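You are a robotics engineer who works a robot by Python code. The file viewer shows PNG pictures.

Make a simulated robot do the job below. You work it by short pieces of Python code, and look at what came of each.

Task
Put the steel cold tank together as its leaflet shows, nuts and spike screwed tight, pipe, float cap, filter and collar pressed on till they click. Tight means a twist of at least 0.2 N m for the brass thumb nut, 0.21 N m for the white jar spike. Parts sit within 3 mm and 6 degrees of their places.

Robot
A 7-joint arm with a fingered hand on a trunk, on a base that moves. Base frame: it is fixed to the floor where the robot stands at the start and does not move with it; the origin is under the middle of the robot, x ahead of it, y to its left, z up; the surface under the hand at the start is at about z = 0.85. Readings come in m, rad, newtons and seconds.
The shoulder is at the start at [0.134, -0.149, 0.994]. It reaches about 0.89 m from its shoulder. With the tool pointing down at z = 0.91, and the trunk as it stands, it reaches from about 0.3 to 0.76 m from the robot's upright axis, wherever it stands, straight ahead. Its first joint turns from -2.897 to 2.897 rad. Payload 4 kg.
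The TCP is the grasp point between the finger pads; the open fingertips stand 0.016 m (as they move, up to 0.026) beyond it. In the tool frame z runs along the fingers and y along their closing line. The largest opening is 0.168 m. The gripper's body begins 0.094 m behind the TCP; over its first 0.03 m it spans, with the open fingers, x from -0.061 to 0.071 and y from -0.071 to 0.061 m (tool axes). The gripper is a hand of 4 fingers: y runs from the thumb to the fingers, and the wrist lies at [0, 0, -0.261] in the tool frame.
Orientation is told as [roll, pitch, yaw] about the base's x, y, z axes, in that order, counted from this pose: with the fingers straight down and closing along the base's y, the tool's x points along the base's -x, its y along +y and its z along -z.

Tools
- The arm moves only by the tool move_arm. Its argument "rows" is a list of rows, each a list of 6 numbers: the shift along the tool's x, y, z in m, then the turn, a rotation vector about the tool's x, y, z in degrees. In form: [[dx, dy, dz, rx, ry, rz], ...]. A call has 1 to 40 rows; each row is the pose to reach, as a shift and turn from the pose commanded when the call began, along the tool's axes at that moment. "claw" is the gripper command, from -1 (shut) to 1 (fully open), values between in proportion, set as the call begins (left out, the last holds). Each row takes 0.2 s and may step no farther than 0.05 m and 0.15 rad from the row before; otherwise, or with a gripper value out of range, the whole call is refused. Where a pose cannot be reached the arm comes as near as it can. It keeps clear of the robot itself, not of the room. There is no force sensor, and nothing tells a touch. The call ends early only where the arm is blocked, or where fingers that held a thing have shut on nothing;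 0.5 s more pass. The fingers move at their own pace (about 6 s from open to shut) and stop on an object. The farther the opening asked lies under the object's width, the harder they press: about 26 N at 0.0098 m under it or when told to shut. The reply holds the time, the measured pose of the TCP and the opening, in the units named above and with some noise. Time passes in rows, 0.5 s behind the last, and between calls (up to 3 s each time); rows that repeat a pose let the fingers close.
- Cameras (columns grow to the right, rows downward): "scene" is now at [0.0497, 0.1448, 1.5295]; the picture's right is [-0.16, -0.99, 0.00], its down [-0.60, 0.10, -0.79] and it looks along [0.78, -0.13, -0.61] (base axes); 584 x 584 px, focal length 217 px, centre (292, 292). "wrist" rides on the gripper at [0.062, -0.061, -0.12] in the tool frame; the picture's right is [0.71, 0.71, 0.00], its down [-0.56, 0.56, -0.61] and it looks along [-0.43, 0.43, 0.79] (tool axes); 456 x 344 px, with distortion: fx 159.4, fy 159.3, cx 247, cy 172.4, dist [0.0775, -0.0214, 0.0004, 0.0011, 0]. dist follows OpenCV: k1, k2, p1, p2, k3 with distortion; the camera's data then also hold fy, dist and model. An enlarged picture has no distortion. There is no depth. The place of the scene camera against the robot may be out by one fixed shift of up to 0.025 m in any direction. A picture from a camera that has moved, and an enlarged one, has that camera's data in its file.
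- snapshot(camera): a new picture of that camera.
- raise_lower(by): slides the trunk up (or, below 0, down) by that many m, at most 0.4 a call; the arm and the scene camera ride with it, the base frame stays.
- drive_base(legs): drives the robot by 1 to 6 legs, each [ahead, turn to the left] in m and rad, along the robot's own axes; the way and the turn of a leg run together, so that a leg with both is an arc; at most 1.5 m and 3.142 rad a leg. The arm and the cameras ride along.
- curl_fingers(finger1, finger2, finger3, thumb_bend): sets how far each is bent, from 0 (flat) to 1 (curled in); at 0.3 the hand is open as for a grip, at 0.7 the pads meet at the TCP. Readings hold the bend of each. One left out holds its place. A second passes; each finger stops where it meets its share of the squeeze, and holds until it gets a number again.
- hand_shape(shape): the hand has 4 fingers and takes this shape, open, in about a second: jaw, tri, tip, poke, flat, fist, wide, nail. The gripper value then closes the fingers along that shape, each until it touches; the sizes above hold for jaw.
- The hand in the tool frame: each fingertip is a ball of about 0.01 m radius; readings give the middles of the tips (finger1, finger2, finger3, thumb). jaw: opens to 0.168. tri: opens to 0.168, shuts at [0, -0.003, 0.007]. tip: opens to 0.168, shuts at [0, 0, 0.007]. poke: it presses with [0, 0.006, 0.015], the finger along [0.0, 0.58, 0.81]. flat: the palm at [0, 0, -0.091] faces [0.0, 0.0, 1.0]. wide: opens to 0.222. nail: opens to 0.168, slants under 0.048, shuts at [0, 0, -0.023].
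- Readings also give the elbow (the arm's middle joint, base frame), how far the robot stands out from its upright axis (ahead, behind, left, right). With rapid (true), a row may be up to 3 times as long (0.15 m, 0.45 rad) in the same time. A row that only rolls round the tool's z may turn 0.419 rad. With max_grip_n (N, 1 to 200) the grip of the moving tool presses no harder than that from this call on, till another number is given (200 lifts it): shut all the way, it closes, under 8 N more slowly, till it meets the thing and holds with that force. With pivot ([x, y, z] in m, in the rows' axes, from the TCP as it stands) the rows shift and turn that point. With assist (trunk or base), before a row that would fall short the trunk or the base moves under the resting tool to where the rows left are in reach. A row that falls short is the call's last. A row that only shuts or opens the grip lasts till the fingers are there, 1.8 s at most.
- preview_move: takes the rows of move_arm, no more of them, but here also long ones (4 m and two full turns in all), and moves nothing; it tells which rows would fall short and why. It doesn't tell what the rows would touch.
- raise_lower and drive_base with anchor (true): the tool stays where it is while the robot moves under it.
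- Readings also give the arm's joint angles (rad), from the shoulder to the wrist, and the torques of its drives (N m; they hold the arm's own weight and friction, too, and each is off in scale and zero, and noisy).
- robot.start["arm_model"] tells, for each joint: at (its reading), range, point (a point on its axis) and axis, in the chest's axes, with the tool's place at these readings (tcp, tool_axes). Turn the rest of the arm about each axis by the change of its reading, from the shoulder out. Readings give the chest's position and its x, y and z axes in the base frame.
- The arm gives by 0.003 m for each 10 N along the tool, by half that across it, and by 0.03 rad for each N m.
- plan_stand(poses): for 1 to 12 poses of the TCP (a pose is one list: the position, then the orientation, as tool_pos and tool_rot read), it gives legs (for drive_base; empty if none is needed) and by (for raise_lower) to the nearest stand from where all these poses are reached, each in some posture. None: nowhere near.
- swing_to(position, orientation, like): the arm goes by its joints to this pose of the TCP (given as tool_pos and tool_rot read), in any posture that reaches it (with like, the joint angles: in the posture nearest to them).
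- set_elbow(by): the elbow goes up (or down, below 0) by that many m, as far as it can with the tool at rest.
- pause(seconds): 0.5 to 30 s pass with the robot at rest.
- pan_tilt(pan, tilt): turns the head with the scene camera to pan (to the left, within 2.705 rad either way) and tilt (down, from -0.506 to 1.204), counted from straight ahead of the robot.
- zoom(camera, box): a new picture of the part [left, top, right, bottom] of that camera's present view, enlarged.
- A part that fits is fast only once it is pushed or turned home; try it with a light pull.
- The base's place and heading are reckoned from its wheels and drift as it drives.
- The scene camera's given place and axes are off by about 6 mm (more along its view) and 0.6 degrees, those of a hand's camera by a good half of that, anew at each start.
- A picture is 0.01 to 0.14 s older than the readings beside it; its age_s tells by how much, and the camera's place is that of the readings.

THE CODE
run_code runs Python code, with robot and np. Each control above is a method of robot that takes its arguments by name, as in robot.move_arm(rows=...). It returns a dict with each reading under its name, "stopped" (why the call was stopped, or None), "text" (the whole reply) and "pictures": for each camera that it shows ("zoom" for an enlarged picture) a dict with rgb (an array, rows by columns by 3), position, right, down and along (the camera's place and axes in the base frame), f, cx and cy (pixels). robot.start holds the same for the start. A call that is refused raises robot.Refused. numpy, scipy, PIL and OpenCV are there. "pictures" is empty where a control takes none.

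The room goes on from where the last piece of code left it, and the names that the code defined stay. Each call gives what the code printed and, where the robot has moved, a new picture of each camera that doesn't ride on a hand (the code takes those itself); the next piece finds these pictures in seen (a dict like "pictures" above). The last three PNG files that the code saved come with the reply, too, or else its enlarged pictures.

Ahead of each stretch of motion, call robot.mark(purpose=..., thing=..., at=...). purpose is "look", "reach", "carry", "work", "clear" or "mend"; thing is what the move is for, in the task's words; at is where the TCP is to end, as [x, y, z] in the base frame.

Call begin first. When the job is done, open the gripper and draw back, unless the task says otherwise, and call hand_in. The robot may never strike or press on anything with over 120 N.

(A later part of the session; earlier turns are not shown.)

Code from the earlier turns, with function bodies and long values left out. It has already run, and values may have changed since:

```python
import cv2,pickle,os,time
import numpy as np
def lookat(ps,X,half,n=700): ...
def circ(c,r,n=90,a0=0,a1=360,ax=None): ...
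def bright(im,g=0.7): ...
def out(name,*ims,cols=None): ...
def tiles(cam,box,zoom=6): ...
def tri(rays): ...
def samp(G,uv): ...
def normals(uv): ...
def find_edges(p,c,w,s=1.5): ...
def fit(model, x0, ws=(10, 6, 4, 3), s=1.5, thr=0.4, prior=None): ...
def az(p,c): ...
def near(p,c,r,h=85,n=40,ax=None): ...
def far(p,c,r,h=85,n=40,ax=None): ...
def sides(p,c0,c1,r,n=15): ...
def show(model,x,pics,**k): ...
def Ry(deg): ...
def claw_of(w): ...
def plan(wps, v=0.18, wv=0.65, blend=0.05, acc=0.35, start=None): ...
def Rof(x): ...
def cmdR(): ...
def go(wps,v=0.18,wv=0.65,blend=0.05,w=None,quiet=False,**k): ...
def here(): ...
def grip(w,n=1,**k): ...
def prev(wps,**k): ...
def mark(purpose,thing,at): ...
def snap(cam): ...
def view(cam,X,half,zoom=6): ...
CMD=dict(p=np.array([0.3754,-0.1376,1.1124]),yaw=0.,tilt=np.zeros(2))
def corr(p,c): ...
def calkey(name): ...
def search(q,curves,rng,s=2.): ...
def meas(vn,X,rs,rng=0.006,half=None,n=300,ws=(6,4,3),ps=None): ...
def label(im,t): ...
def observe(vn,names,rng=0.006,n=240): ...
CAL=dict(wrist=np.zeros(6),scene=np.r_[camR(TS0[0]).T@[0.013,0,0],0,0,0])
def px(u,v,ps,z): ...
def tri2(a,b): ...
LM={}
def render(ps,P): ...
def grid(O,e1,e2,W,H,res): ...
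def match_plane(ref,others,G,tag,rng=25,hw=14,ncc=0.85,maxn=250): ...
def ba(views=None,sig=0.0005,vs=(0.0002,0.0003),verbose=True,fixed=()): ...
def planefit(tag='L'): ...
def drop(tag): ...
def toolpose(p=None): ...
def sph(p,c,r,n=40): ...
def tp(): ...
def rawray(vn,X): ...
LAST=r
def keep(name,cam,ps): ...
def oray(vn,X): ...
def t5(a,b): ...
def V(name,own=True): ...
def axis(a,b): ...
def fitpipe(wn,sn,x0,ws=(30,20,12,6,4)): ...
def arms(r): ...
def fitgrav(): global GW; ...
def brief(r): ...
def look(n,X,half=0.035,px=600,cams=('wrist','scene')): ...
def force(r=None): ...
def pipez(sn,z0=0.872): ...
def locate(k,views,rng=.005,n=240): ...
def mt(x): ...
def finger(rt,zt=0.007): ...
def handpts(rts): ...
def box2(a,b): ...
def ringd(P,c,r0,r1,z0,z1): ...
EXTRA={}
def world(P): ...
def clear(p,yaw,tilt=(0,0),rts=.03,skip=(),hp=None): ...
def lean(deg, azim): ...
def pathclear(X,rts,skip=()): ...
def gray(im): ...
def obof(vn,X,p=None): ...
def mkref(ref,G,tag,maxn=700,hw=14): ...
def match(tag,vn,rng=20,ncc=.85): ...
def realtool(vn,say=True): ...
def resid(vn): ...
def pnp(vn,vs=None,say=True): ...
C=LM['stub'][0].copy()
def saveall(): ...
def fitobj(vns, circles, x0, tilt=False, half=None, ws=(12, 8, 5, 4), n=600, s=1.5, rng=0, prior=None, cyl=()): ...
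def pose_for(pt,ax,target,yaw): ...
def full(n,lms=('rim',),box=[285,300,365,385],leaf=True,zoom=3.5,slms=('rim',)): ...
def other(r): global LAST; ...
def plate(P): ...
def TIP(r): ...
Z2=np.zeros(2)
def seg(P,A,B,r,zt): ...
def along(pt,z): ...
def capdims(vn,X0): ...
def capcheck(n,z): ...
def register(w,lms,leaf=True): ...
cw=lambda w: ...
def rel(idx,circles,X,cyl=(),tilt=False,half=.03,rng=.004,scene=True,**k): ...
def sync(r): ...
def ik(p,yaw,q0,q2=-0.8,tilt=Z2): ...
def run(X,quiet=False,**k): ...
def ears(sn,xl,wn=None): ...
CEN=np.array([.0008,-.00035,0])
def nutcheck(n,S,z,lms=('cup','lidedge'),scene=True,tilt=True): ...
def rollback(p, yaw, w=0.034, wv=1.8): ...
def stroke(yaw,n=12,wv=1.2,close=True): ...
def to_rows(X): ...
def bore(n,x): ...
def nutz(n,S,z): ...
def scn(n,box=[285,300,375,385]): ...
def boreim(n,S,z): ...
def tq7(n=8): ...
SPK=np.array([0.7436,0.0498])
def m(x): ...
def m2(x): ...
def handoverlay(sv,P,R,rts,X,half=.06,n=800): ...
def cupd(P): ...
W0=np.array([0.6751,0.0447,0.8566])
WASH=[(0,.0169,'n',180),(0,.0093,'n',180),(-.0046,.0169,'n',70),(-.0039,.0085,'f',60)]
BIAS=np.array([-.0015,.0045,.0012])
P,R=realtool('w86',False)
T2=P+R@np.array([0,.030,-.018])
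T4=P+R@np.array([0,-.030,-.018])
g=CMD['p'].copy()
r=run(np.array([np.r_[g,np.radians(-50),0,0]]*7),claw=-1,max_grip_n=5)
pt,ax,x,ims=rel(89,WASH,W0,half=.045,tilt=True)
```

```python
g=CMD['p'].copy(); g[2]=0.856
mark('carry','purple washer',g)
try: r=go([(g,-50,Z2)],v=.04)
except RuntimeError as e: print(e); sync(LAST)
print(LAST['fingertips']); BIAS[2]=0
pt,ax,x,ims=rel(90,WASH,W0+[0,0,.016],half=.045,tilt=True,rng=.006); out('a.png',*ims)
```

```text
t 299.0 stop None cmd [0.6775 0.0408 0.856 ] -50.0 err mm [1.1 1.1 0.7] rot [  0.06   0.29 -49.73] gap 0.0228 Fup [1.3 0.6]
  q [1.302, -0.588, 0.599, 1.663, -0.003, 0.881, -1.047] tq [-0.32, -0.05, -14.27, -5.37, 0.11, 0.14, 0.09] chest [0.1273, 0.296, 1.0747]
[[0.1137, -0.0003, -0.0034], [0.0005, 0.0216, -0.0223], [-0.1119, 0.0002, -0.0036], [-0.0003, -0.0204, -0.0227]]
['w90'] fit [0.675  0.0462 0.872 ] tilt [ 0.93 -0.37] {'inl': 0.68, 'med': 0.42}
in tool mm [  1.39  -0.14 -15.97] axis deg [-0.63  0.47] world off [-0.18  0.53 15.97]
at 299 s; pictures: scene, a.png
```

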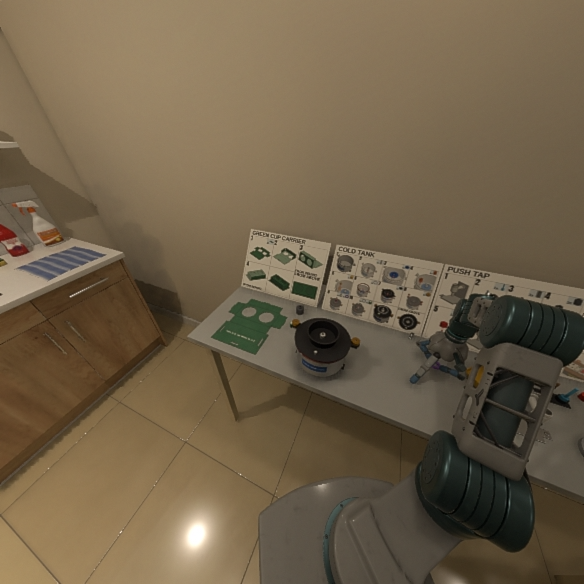

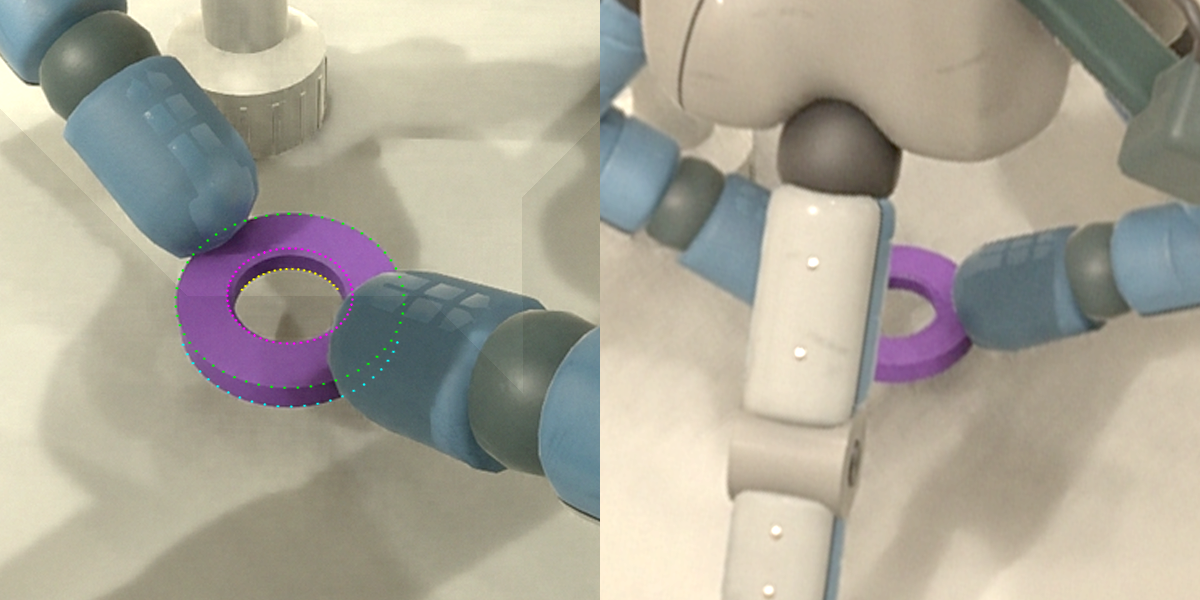

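```python
P,R=realtool('w90',False); Xh=P+R@np.array([0,0,-.04])
keep('s91','scene',view('scene',Xh,.1)); CAL[('view','s91')]=CAL[('view','s6')]
keep('w91','wrist',tiles('wrist',[0,0,456,344],3.5)); CAL[('view','w91')]=CAL[('view','w90')]
xs,_=fitobj(['s91'],WASH,x[:3],rng=.004,prior=[.01,.01,.0002])
Ps=xs[:3]-R@pt
rts=[(.113,-.0035),(.0216,-.0223),(.112,-.0036),(.0204,-.0227)]
out('a.png',handoverlay('s91',Ps,R,rts,Xh,half=.1,n=1000),handoverlay('w91',P,R,rts,Xh,half=.1,n=1000))
out('b.png',bright(lookat(V('s91'),Xh,.1,1000)['rgb']))
print(finger(.021,-.0225))
```

```text
['s91'] fit [0.6756 0.0464 0.872 ] tilt [] {'inl': 0.38, 'med': 0.49}
(array([ 0.046, -0.1  ]), array([ 0.0741, -0.0515]), array([ 0.021 , -0.0225]))
at 299 s; pictures: a.png, b.png
```

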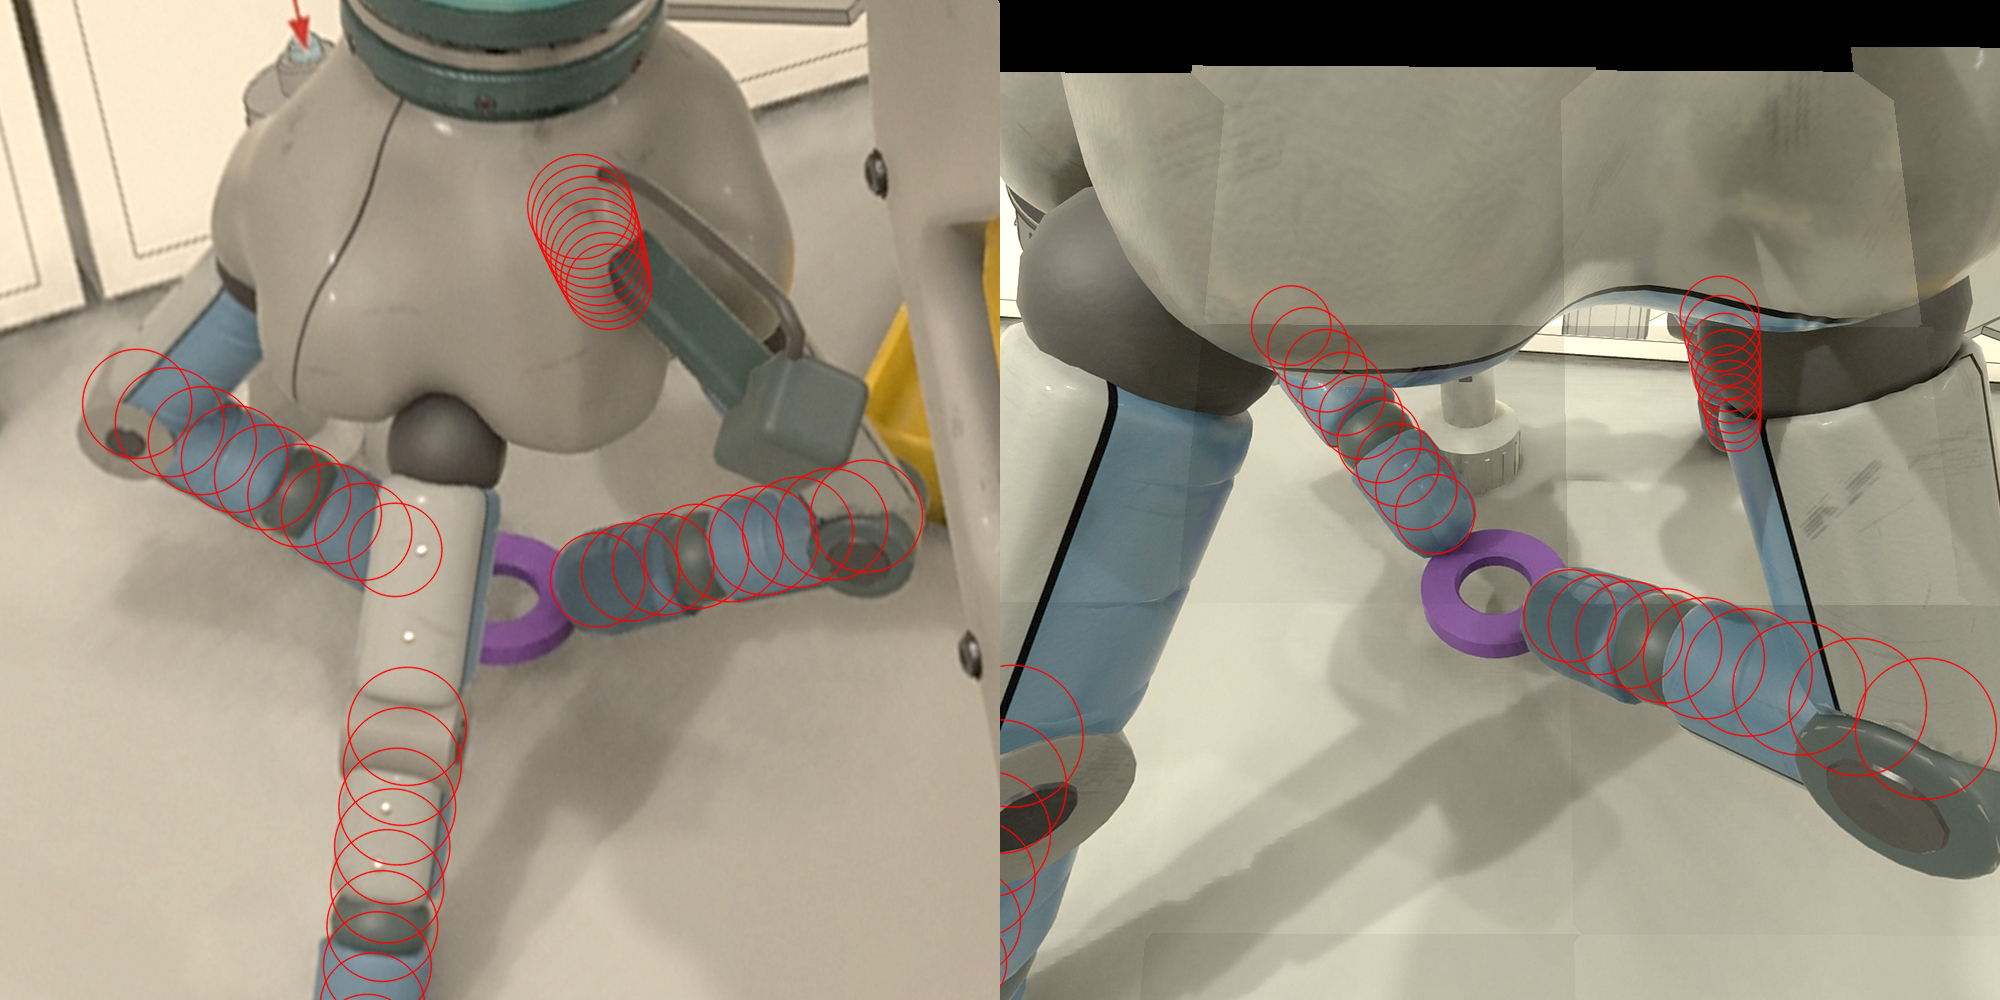

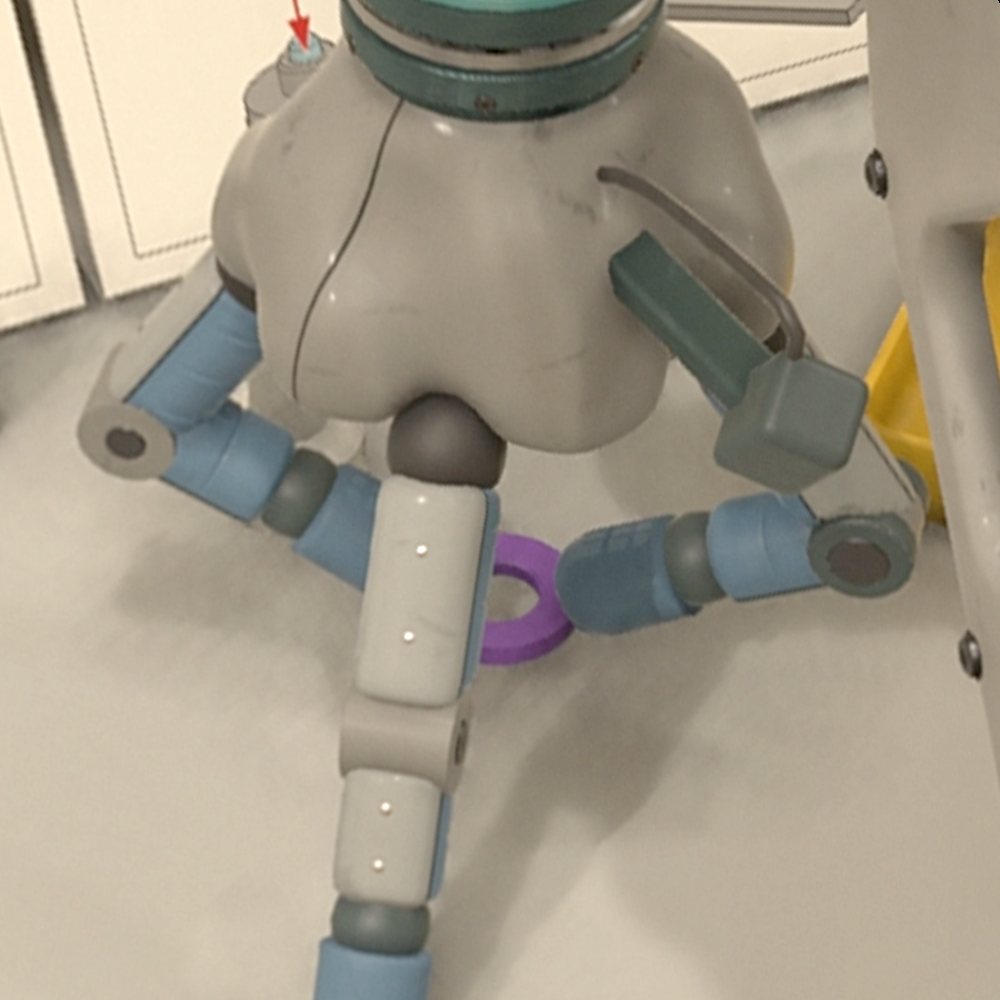

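```python
St=np.array([0.6332,0.4443,0.9839]); BIAS=np.array([-.0012,.0018,-.0003])
yw=38; tgt=St+[0,0,.0045+.010]-Ry(yw)@pt-BIAS
wps=[(np.r_[CMD['p'][:2],0.94],-50,Z2),([0.66,0.2,1.03],-10,Z2),(np.r_[tgt[:2],1.03],yw,Z2),(tgt,yw,Z2)]
X=plan(wps,v=.15,wv=.6,blend=.03); print(tgt,len(X),pathclear(X,rts),pathclear(X[5:],rts),pathclear(X[5:],[(.124,-.013),rts[1],(.124,-.013),rts[3]]))
for z in(.976,.974,.972,.970): print(z,clear([C[0],C[1],z],yw,rts=rts),clear([C[0],C[1],z],yw,rts=rts,skip=('cup',)))
assert pathclear(X,rts)[0]>5
mark('carry','purple washer',tgt)
r=run(X); print(r['fingertips'])
def washcheck(n,z):
    ims=full(n,lms=('cup','lidedge'),slms=('cup','lidedge'),box=[285,300,375,385])
    x1,i1=fitobj(['w%d'%n],WASH,[St[0],St[1],z],tilt=True,half=.035,rng=.004); P,R=realtool('w%d'%n,False); print('wrist only: off',np.round((x1[:3]-St)*1e3,2),'in tool',np.round(R.T@(x1[:3]-P)*1e3,2))
    x,i2=fitobj(['w%d'%n,'s%d'%n],WASH,x1,tilt=True,half=.035); print('both: off',np.round((x[:3]-St)*1e3,2),'in tool',np.round(R.T@(x[:3]-P)*1e3,2))
    out('a.png',i2[0],cv2.resize(i2[1],(600,600)),cv2.resize(ims[0],(600,600)))
    return x
x=washcheck(92,St[2]+.0145)
```

```text
[0.6354 0.4435 0.9827] 21 (9.2, 'cup', 'dist1', [0.635, 0.443, 0.983]) (9.2, 'cup', 'dist1', [0.635, 0.443, 0.983]) (9.2, 'cup', 'dist1', [0.635, 0.443, 0.983])
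0.976 (3.3, 'cup', 'dist1') (12.1, 'lid', 'dist2')
0.974 (1.7, 'cup', 'dist1') (11.0, 'lid', 'dist2')
0.972 (0.1, 'cup', 'dist1') (9.9, 'lid', 'dist2')
0.97 (-1.3, 'cup', 'dist1') (8.5, 'lid', 'dist2')
t 303.8 stop None cmd [0.6354 0.4435 0.9827] 38.0 err mm [-0.2  0.7  0.7] rot [ 0.17 -0.17 37.87] gap 0.0228 Fup [-0.4 -0.9]
  q [0.873, -1.096, 0.218, 1.756, -0.009, 1.166, -1.635] tq [0.46, 0.44, -11.37, -6.54, 0.04, 0.11, 0.08] chest [0.1271, 0.2961, 1.0746]
[[0.1017, 0.0, 0.0015], [0.0003, 0.0216, -0.0242], [-0.1024, -0.0002, 0.0033], [0.0006, -0.021, -0.0212]]
leaflet 17
w92 resid mm {'cup': 0.1, 'lidedge': 0.14}
w92 real [0.6346 0.4462 0.9833] real-cmd [-0.78  2.72  0.53] real-read [-0.57  1.99 -0.13] rot err deg [ 0.13  0.05 -0.09]
s92 resid mm {'cup': 0.1, 'lidedge': 0.11}
['w92'] fit [0.6339 0.4442 0.9999] tilt [ 2.38 -0.9 ] {'inl': 0.61, 'med': 0.54}
wrist only: off [ 0.67 -0.11 16.03] in tool [  1.81  -1.07 -16.67]
['w92', 's92'] fit [0.6339 0.4452 0.9988] tilt [ 1.67 -2.15] {'inl': 0.43, 'med': 0.73}
both: off [ 0.68  0.88 14.9 ] in tool [  1.2   -0.3  -15.53]
at 304 s; pictures: scene, a.png
```

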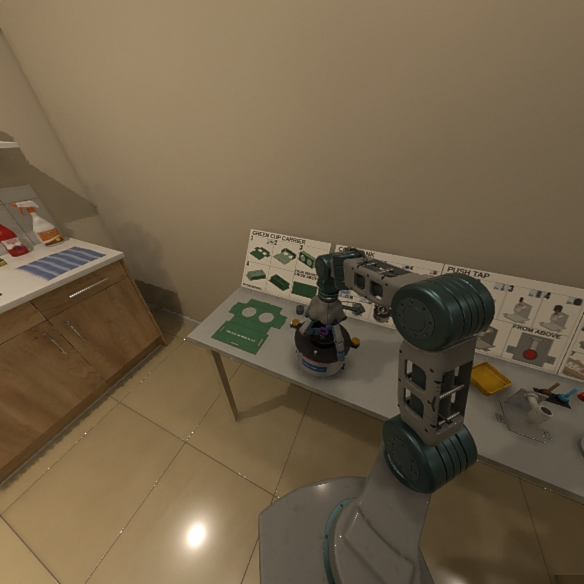

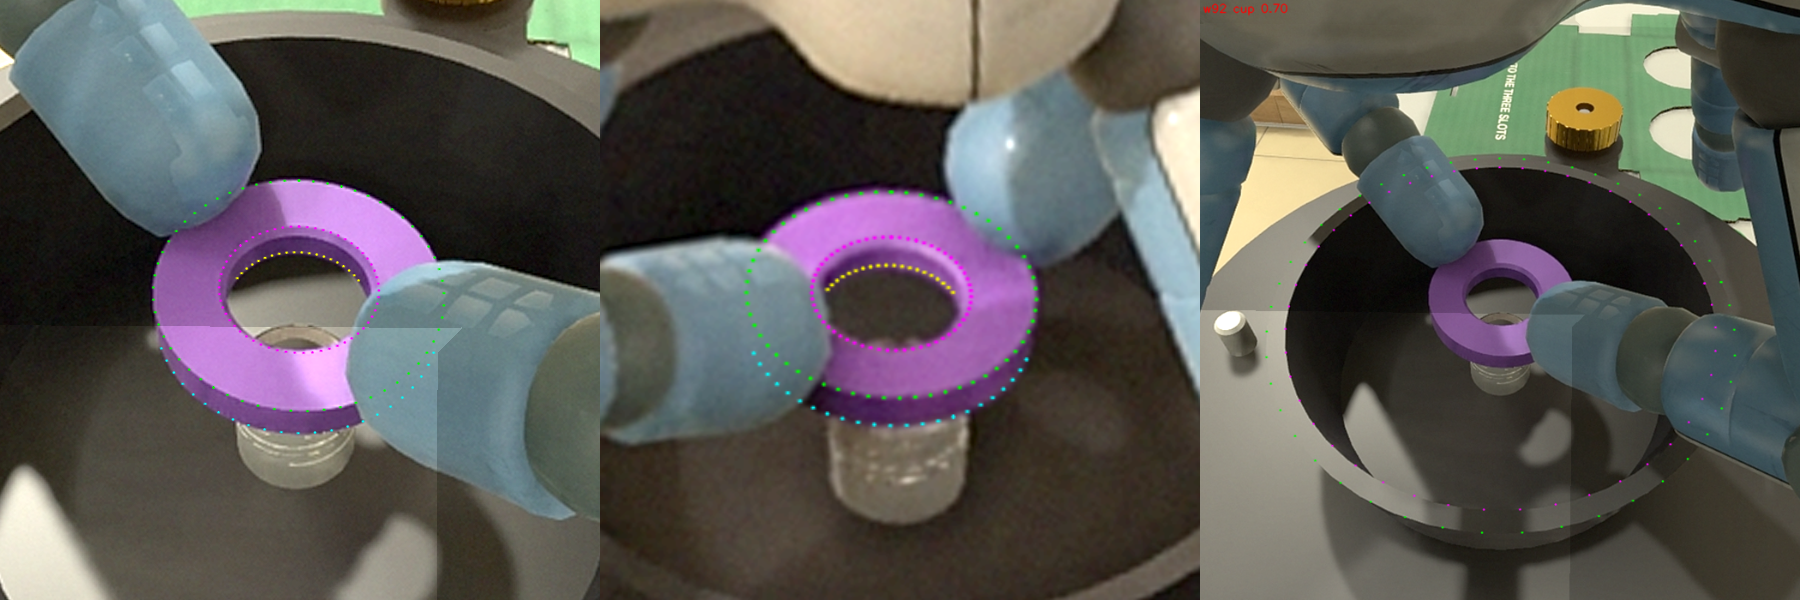

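```python
g=CMD['p']+[-.0006,-.0007,-.0108]
mark('carry','purple washer',g)
r=go([(g,yw,Z2)],v=.025); print(r['fingertips'])
x=washcheck(93,St[2]+.004)
```

```text
t 304.7 stop None cmd [0.6348 0.4428 0.9719] 38.0 err mm [-1.4 -0.6  2.8] rot [ 0.06 -0.29 37.87] gap 0.0228 Fup [2.2 3.9]
  q [0.88, -1.105, 0.227, 1.784, -0.007, 1.127, -1.637] tq [0.41, -0.36, -10.44, -5.14, 0.15, 0.15, 0.09] chest [0.127, 0.2961, 1.0747]
[[0.1017, 0.0, 0.0015], [0.0003, 0.0216, -0.0242], [-0.1024, -0.0005, 0.0028], [-0.0001, -0.0211, -0.0231]]
leaflet 14
w93 resid mm {'cup': 0.08, 'lidedge': 0.08}
w93 real [0.6339 0.4445 0.9728] real-cmd [-0.89  1.69  0.83] real-read [ 0.52  2.26 -1.94] rot err deg [ 0.17 -0.1  -0.16]
s93 resid mm {'cup': 0.2, 'lidedge': 0.22}
['w93'] fit [0.6329 0.443  0.989 ] tilt [ 1.84 -0.73] {'inl': 0.6, 'med': 0.5}
wrist only: off [-0.27 -1.32  5.15] in tool [  1.63  -0.55 -16.29]
['w93', 's93'] fit [0.6329 0.4432 0.9888] tilt [ 1.41 -1.  ] {'inl': 0.47, 'med': 0.72}
both: off [-0.27 -1.07  4.89] in tool [  1.48  -0.35 -16.04]
at 305 s; pictures: scene, a.png
```

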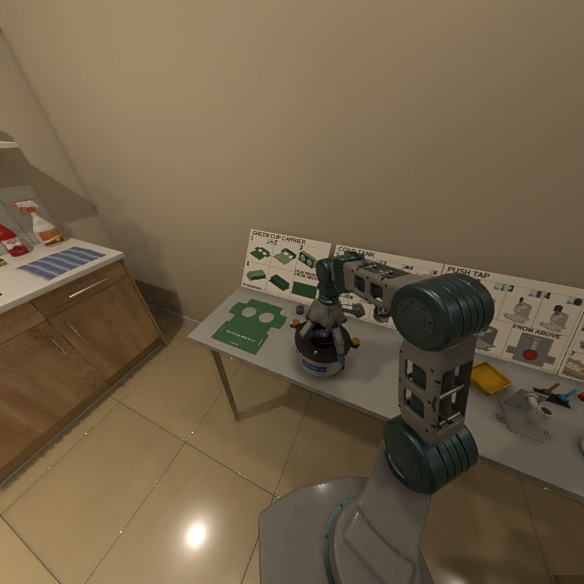

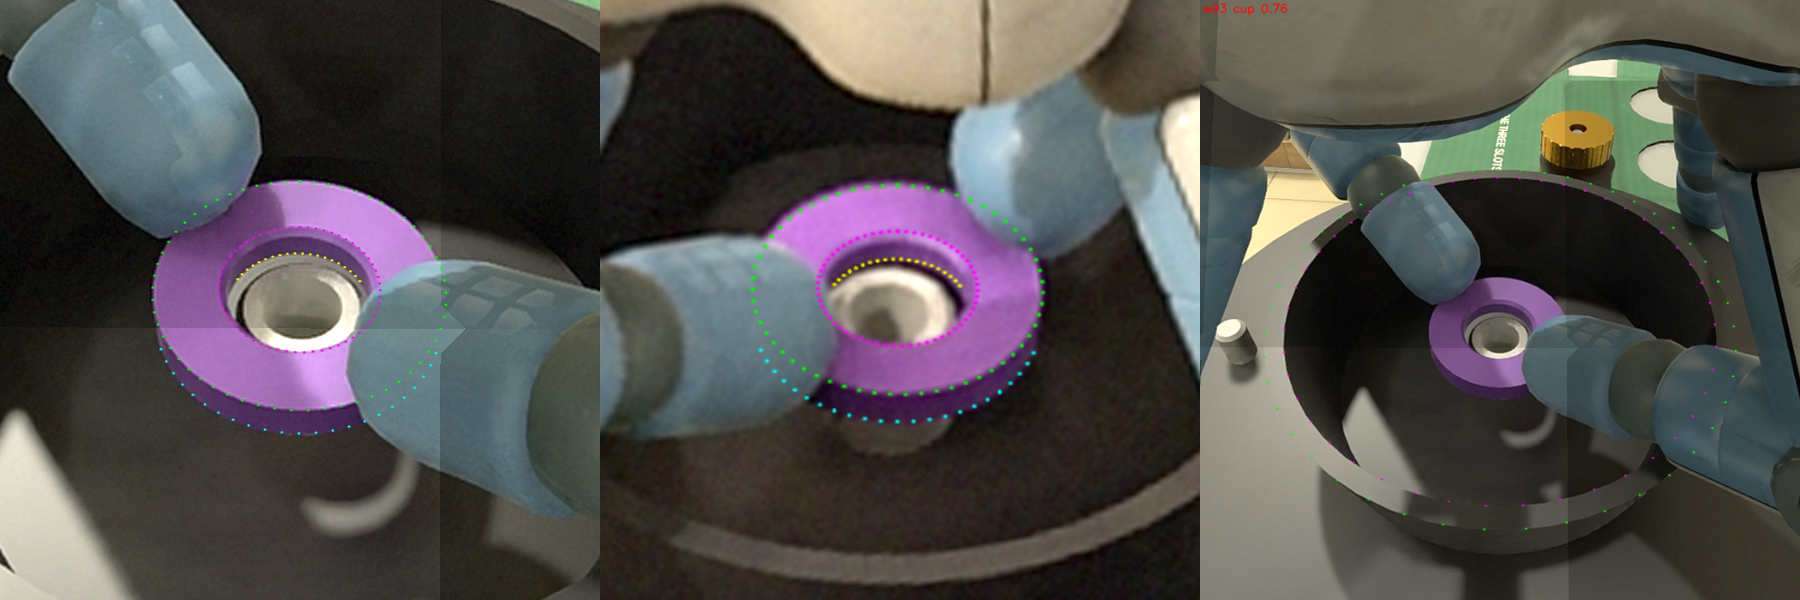

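```python
g=CMD['p']+[.0002,.0011,-.0006]
mark('carry','purple washer',g)
r=go([(g,yw,Z2)],v=.025); print(r['fingertips'])
x=washcheck(94,St[2]+.004)
```

```text
t 305.2 stop None cmd [0.635  0.4439 0.9713] 38.0 err mm [-0.4 -1.8  1.5] rot [ 0.   -0.17 37.87] gap 0.0228 Fup [2.7 1.5]
  q [0.878, -1.107, 0.227, 1.785, -0.003, 1.127, -1.635] tq [-0.32, -0.16, -10.27, -5.82, -0.01, -0.01, 0.14] chest [0.127, 0.2961, 1.0746]
[[0.1023, 0.0001, 0.0019], [-0.0004, 0.0213, -0.0243], [-0.1024, 0.0, 0.0018], [-0.0001, -0.0211, -0.0231]]
leaflet 15
w94 resid mm {'cup': 0.06, 'lidedge': 0.13}
w94 real [0.6334 0.4452 0.9723] real-cmd [-1.62  1.32  0.93] real-read [-1.21  3.08 -0.54] rot err deg [ 0.05 -0.15 -0.17]
s94 resid mm {'cup': 0.17, 'lidedge': 0.15}
['w94'] fit [0.6324 0.4438 0.9885] tilt [ 1.6  -0.48] {'inl': 0.62, 'med': 0.4}
wrist only: off [-0.84 -0.48  4.62] in tool [  1.61  -0.46 -16.26]
['w94', 's94'] fit [0.6324 0.4442 0.988 ] tilt [ 1.21 -0.94] {'inl': 0.47, 'med': 0.62}
both: off [-0.84 -0.05  4.13] in tool [  1.35  -0.12 -15.78]
at 305 s; pictures: scene, a.png
```

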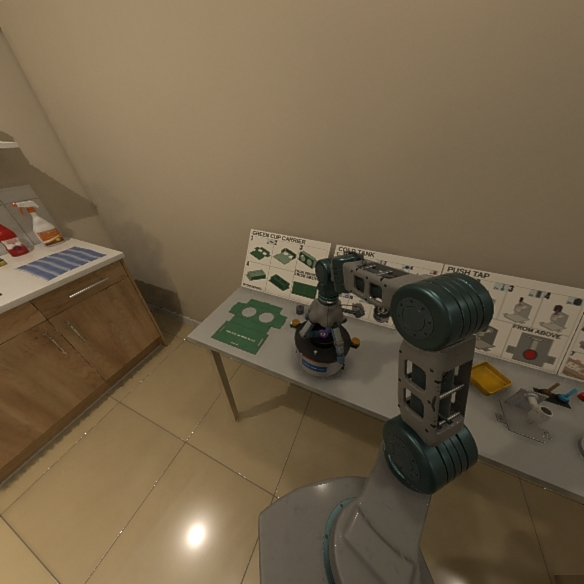

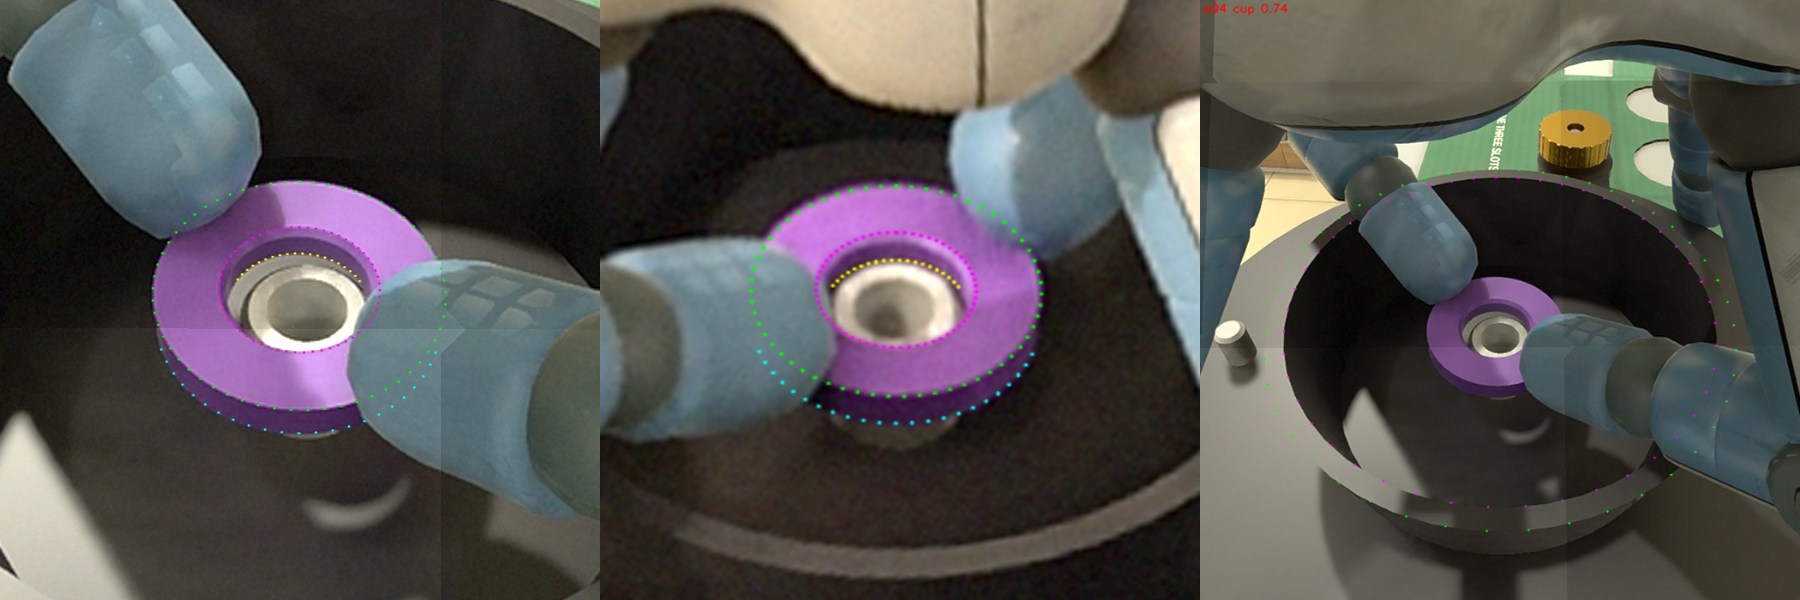

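```python
g=CMD['p']+[.0008,.0002,-.0006]
mark('carry','purple washer',g)
r=go([(g,yw,Z2)],v=.025)
x=washcheck(95,St[2]+.0036)
assert np.linalg.norm(x[:2]-St[:2])<.0008
mark('clear','purple washer',g)
r=grip(.033,max_grip_n=200); 
ims=look(96,St-[0,0,.008],.04); out('b.png',*ims)
```

```text
t 305.5 stop None cmd [0.6358 0.4441 0.9707] 38.0 err mm [-1.2 -2.   2.1] rot [ 0.17 -0.17 37.82] gap 0.0228 Fup [2.9 1.9]
  q [0.878, -1.105, 0.227, 1.784, -0.003, 1.127, -1.635] tq [-0.07, -0.08, -10.21, -5.7, -0.04, 0.06, 0.1] chest [0.127, 0.2961, 1.0746]
leaflet 15
w95 resid mm {'cup': 0.08, 'lidedge': 0.14}
w95 real [0.6334 0.4452 0.9722] real-cmd [-2.39  1.16  1.52] real-read [-1.18  3.13 -0.55] rot err deg [ 0.07 -0.14 -0.19]
s95 resid mm {'cup': 0.1, 'lidedge': 0.11}
['w95'] fit [0.6324 0.4439 0.9885] tilt [ 1.59 -0.48] {'inl': 0.58, 'med': 0.46}
wrist only: off [-0.81 -0.43  4.6 ] in tool [  1.61  -0.45 -16.25]
['w95', 's95'] fit [0.6324 0.4442 0.9881] tilt [ 1.55 -1.  ] {'inl': 0.47, 'med': 0.67}
both: off [-0.8  -0.08  4.21] in tool [  1.38  -0.18 -15.86]
Traceback (most recent call last):
  File "code155", line 5, in <module>
    assert np.linalg.norm(x[:2]-St[:2])<.0008
           ^^^^^^^^^^^^^^^^^^^^^^^^^^^^^^^^^^
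AssertionError
at 306 s; pictures: scene, a.png
```

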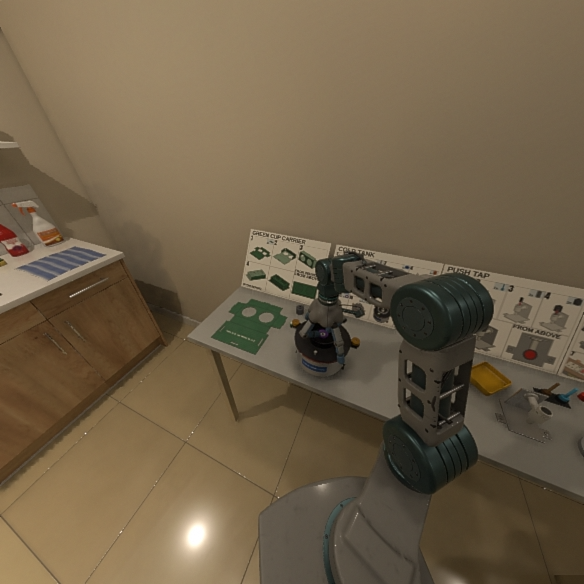

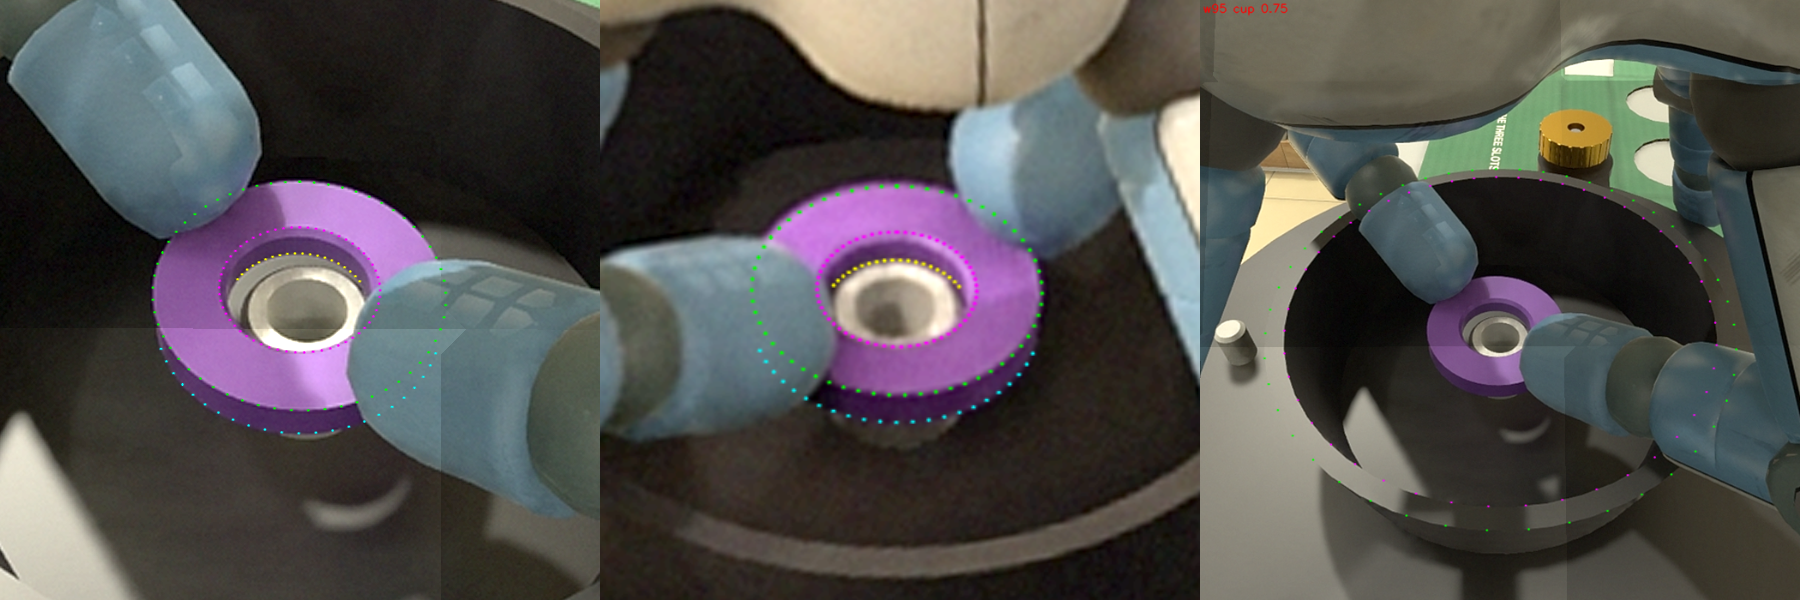

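```python
mark('clear','purple washer',CMD['p'])
r=grip(.033,max_grip_n=200); 
ims=look(96,St-[0,0,.008],.04); out('b.png',*ims)
```

```text
t 306.7 stop None cmd [0.6358 0.4441 0.9707] 38.0 err mm [-2.9 -0.2  1.4] rot [ 0.   -0.17 37.93] gap 0.0339 Fup [3.2 3.5]
  q [0.876, -1.103, 0.229, 1.78, -0.002, 1.129, -1.639] tq [0.13, 0.18, -10.12, -5.26, 0.41, -0.12, 0.07] chest [0.1266, 0.2974, 1.0737]
  tips [[0.1023, 0.0001, 0.0019], [0.0, 0.0269, -0.024], [-0.1024, 0.0, 0.0018], [0.0005, -0.0258, -0.0228]] [0.23, 0.69, 0.23, 0.45]
at 307 s; pictures: scene, b.png
```

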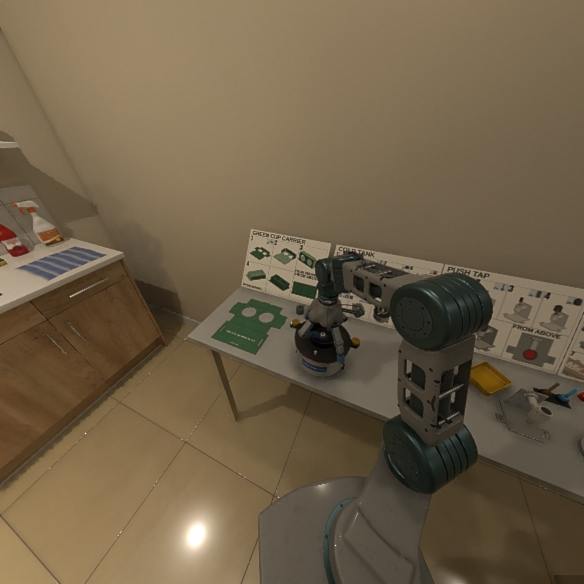

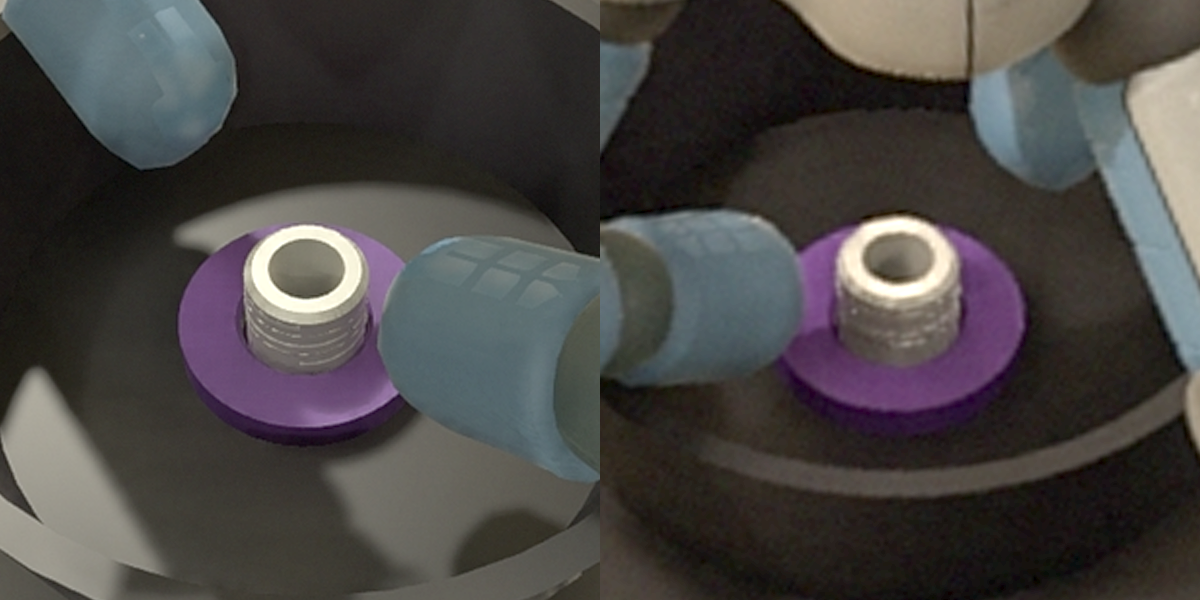

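```python
x=washcheck(97,0.9722); print('washer top z',x[2])
V0=np.array([0.562,0.460,0.98]); vs=('w92','w95','s79','s95')
qs=[lookat(V(v),V0-[0,0,.005],.014,450) for v in vs]
out('b.png',*[bright(q['rgb']) for q in qs])
vs2=('w54','w80','w84','s54')
q2=[lookat(V(v),np.r_[SPK,.877],.032,450) for v in vs2]
def m(x):
    c=np.r_[x[:2],0]; L=[]
    for q in q2:
        L+=[(q,near(q,c+[0,0,x[2]],x[3],130,60)),(q,near(q,c+[0,0,x[4]],x[3],70,30)),(q,circ(c+[0,0,x[6]],x[7],30)),(q,near(q,c+[0,0,x[8]],x[5],70,20))]+[(q,s) for s in sides(q,c+[0,0,.874],c+[0,0,.893],x[5])]
    return L
xs,i=fit(m,[*SPK,0.8681,0.0158,0.852,0.0082,.903,.003,.872],ws=(8,5,4)); print(xs,i)
out('c.png',*show(m,xs,q2))
```

```text
leaflet 14
w97 resid mm {'cup': 0.09, 'lidedge': 0.22}
w97 real [0.6338 0.4457 0.9728] real-cmd [-2.01  1.61  2.11] real-read [0.9  1.78 0.74] rot err deg [ 0.01 -0.1  -0.07]
s97 resid mm {'cup': 0.13, 'lidedge': 0.09}
['w97'] fit [0.633  0.4442 0.9731] tilt [-0.03  0.12] {'inl': 0.6, 'med': 0.39}
wrist only: off [ -0.15  -0.12 -10.84] in tool [ 1.52 -0.71 -0.22]
['w97', 's97'] fit [0.6331 0.4445 0.9727] tilt [-0.61 -0.32] {'inl': 0.54, 'med': 0.61}
both: off [ -0.12   0.16 -11.19] in tool [ 1.32 -0.52  0.13]
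washer top z 0.9727080751489541
[0.7438 0.0497 0.868  0.0159 0.8521 0.0081 0.9016 0.003  0.8717] {'inl': 0.65, 'med': 0.58}
at 307 s; pictures: a.png, b.png, c.png
```

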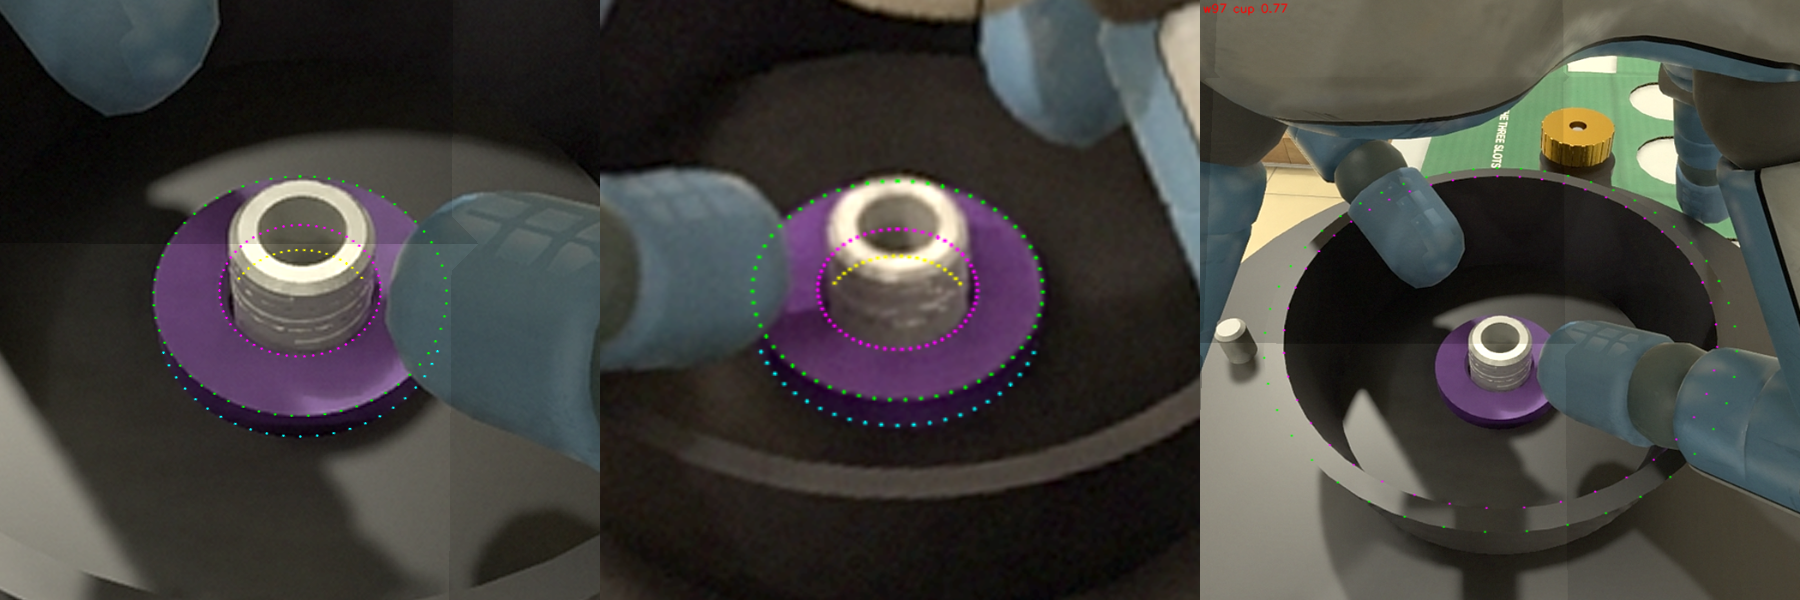

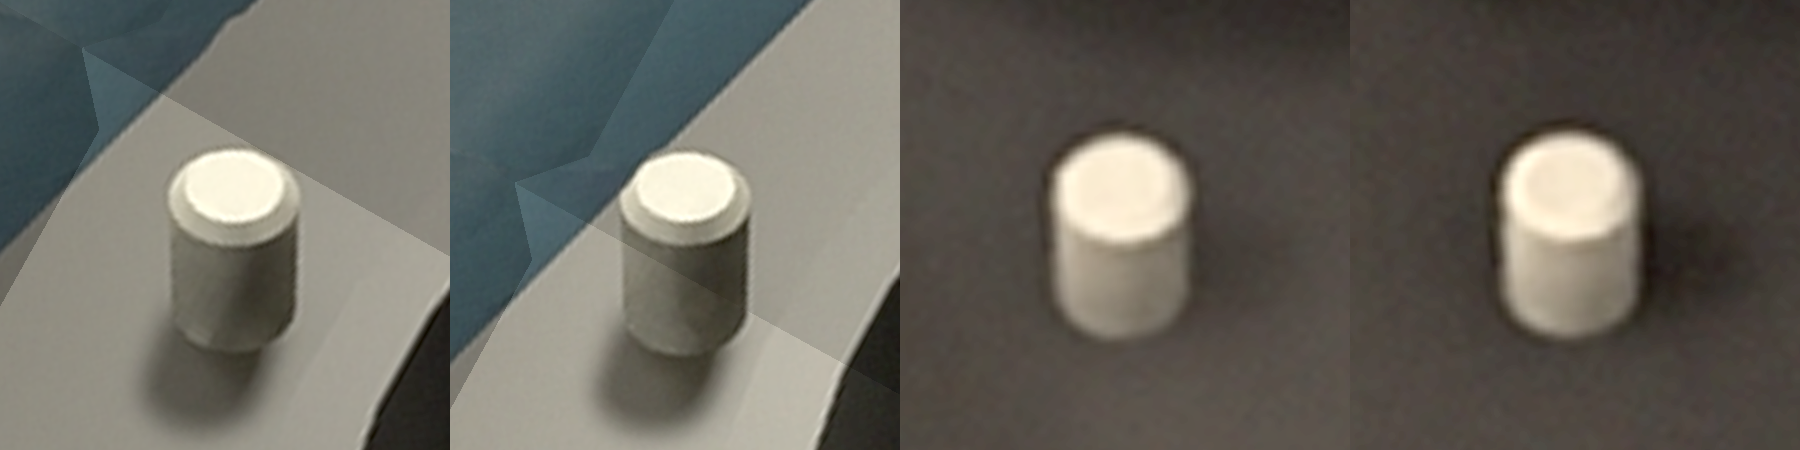

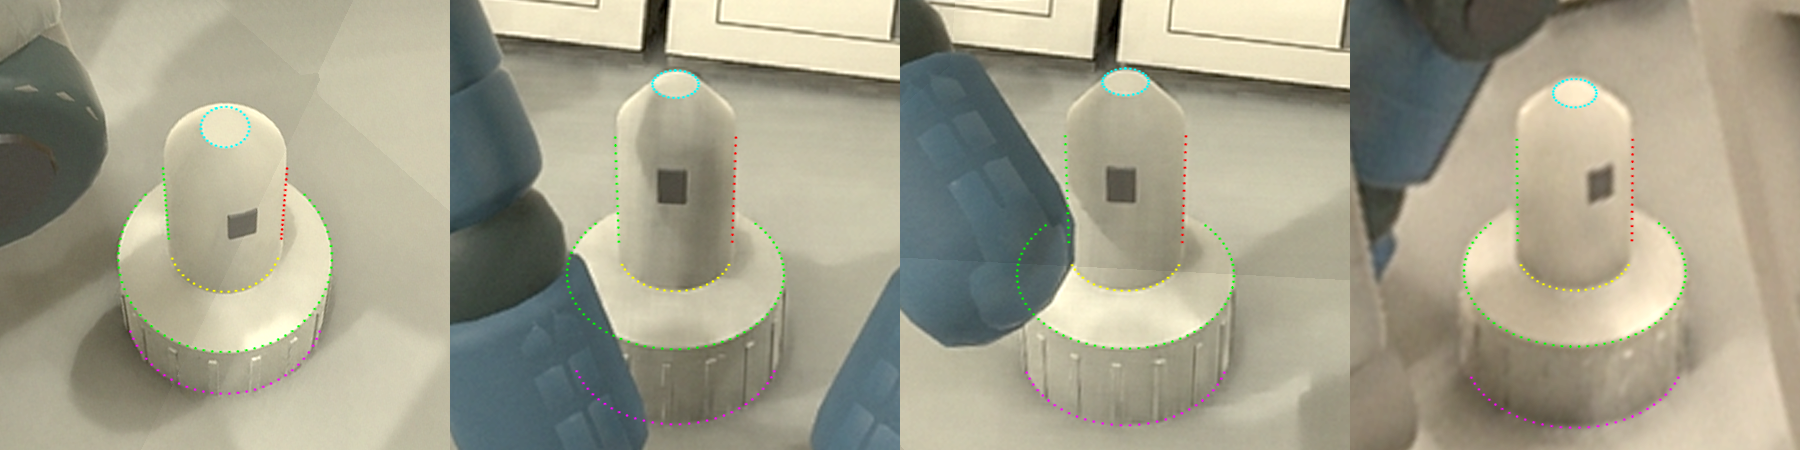

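```python
VENT=[(0,.003,'n',180),(-.001,.004,'n',90),(-.0115,.004,'n',60)]
xv,iv=fitobj(['w92','w95','w97','s79','s95'],VENT,[0.5625,0.4602,0.979],cyl=[(-.010,-.002,.004)],half=.014)
LM['vent']=(xv[:3].copy(),[.003]); EXTRA['vent']=lambda P:ringd(P,LM['vent'][0],-1,.004,.96,.9795)
SPK=np.array([0.7438,0.0497]); SP0=np.r_[SPK,.868]; LM['spikebase']=(SP0.copy(),[.0159])
SPIKE=[(0,.0159,'n',130),(-.0159,.0159,'n',70),(.0336,.003,'n',180),(.0037,.0081,'n',70)]; SPCYL=[(.006,.025,.0081)]
p0=CMD['p'].copy(); up=np.r_[p0[:2],1.04]
mark('clear','purple washer',up)
r=go([(up,yw,Z2)],v=.12)
pre=np.array([SPK[0]+.003,SPK[1]-.0045,0.915])
mark('reach','white jar spike',pre)
r=other(robot.hand_shape(shape='jaw'))
X=plan([(np.r_[pre[:2],1.03],20,Z2),(pre,20,Z2)],v=.13,wv=.6,blend=.08)
print(len(X),pathclear(X,.094),pathclear(X,.032),clear(SP0+[0,0,.003],20,rts=.031,skip=('spike',)))
r=run(X,claw=claw_of(.043))
keep('w98','wrist',tiles('wrist',[0,0,456,344],3.5))
ims=register('w98',('spikebase',))
x,i1=fitobj(['w98'],SPIKE,SP0,half=.04,cyl=SPCYL); P,R=realtool('w98'); print('world off',np.round((x[:3]-P-R@CEN)*1e3,2))
i2=look(98,SP0+[0,0,.015],.05,cams=('scene',))
out('a.png',i1[0],i2[0],iv[1])
```

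```text
['w92', 'w95', 'w97', 's79', 's95'] fit [0.5627 0.46   0.9786] tilt [] {'inl': 0.34, 'med': 1.1}
t 308.2 stop None cmd [0.6358 0.4441 1.04  ] 38.0 err mm [ 2.2  1.9 -1.5] rot [ 0.17 -0.17 37.82] gap 0.0327 Fup [1.1 0.5]
  q [0.827, -1.04, 0.157, 1.641, -0.016, 1.34, -1.639] tq [-0.32, -0.02, -10.23, -6.38, 0.18, 0.05, 0.09] chest [0.127, 0.2974, 1.0736]
t 309.1 stop None cmd [0.6358 0.4441 1.04  ] 38.0 err mm [ 2.1  2.  -1.9] rot [ 0.17 -0.06 37.82] gap 0.1671 Fup [-0.1  0.3]
  q [0.827, -1.04, 0.159, 1.641, -0.016, 1.34, -1.639] tq [-0.03, -0.02, -10.68, -6.42, 0.13, 0.05, 0.11] chest [0.127, 0.2973, 1.0736]
  tips [[0.096, 0.0004, 0.0067], [-0.0005, 0.0923, 0.0068], [-0.0939, -0.0005, 0.0061], [-0.0004, -0.0922, 0.007]] [0.29, 0.31, 0.3, 0.3]
22 (5.4, 'leaf', 'dist2', [0.747, 0.045, 0.915]) (11.6, 'spike', 'dist1', [0.747, 0.045, 0.915]) (18.3, 'spring', 'dist2')
t 313.9 stop None cmd [0.7468 0.0452 0.915 ] 20.0 err mm [-1.5  0.2  0.6] rot [ 0.29  0.06 20.28] gap 0.0424 Fup [ 0.1 -0.9]
  q [1.23, -0.553, 0.714, 1.243, -0.002, 1.187, -2.236] tq [0.0, 0.16, -16.44, -6.57, 0.04, -0.07, 0.1] chest [0.127, 0.2971, 1.0737]
leaflet 9
w98 resid mm {'spikebase': 0.34}
w98 real [0.7425 0.0499 0.915 ] real-cmd [-4.29  4.67  0.04] real-read [-2.79  4.47 -0.56] rot err deg [0.05 0.3  0.27]
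['w98'] fit [0.7441 0.0495 0.8679] tilt [] {'inl': 0.52, 'med': 0.48}
w98 real [0.7425 0.0499 0.915 ] real-cmd [-4.29  4.67  0.04] real-read [-2.79  4.47 -0.56] rot err deg [0.05 0.3  0.27]
world off [  2.24   0.27 -47.12]
at 314 s; pictures: scene, a.png
```

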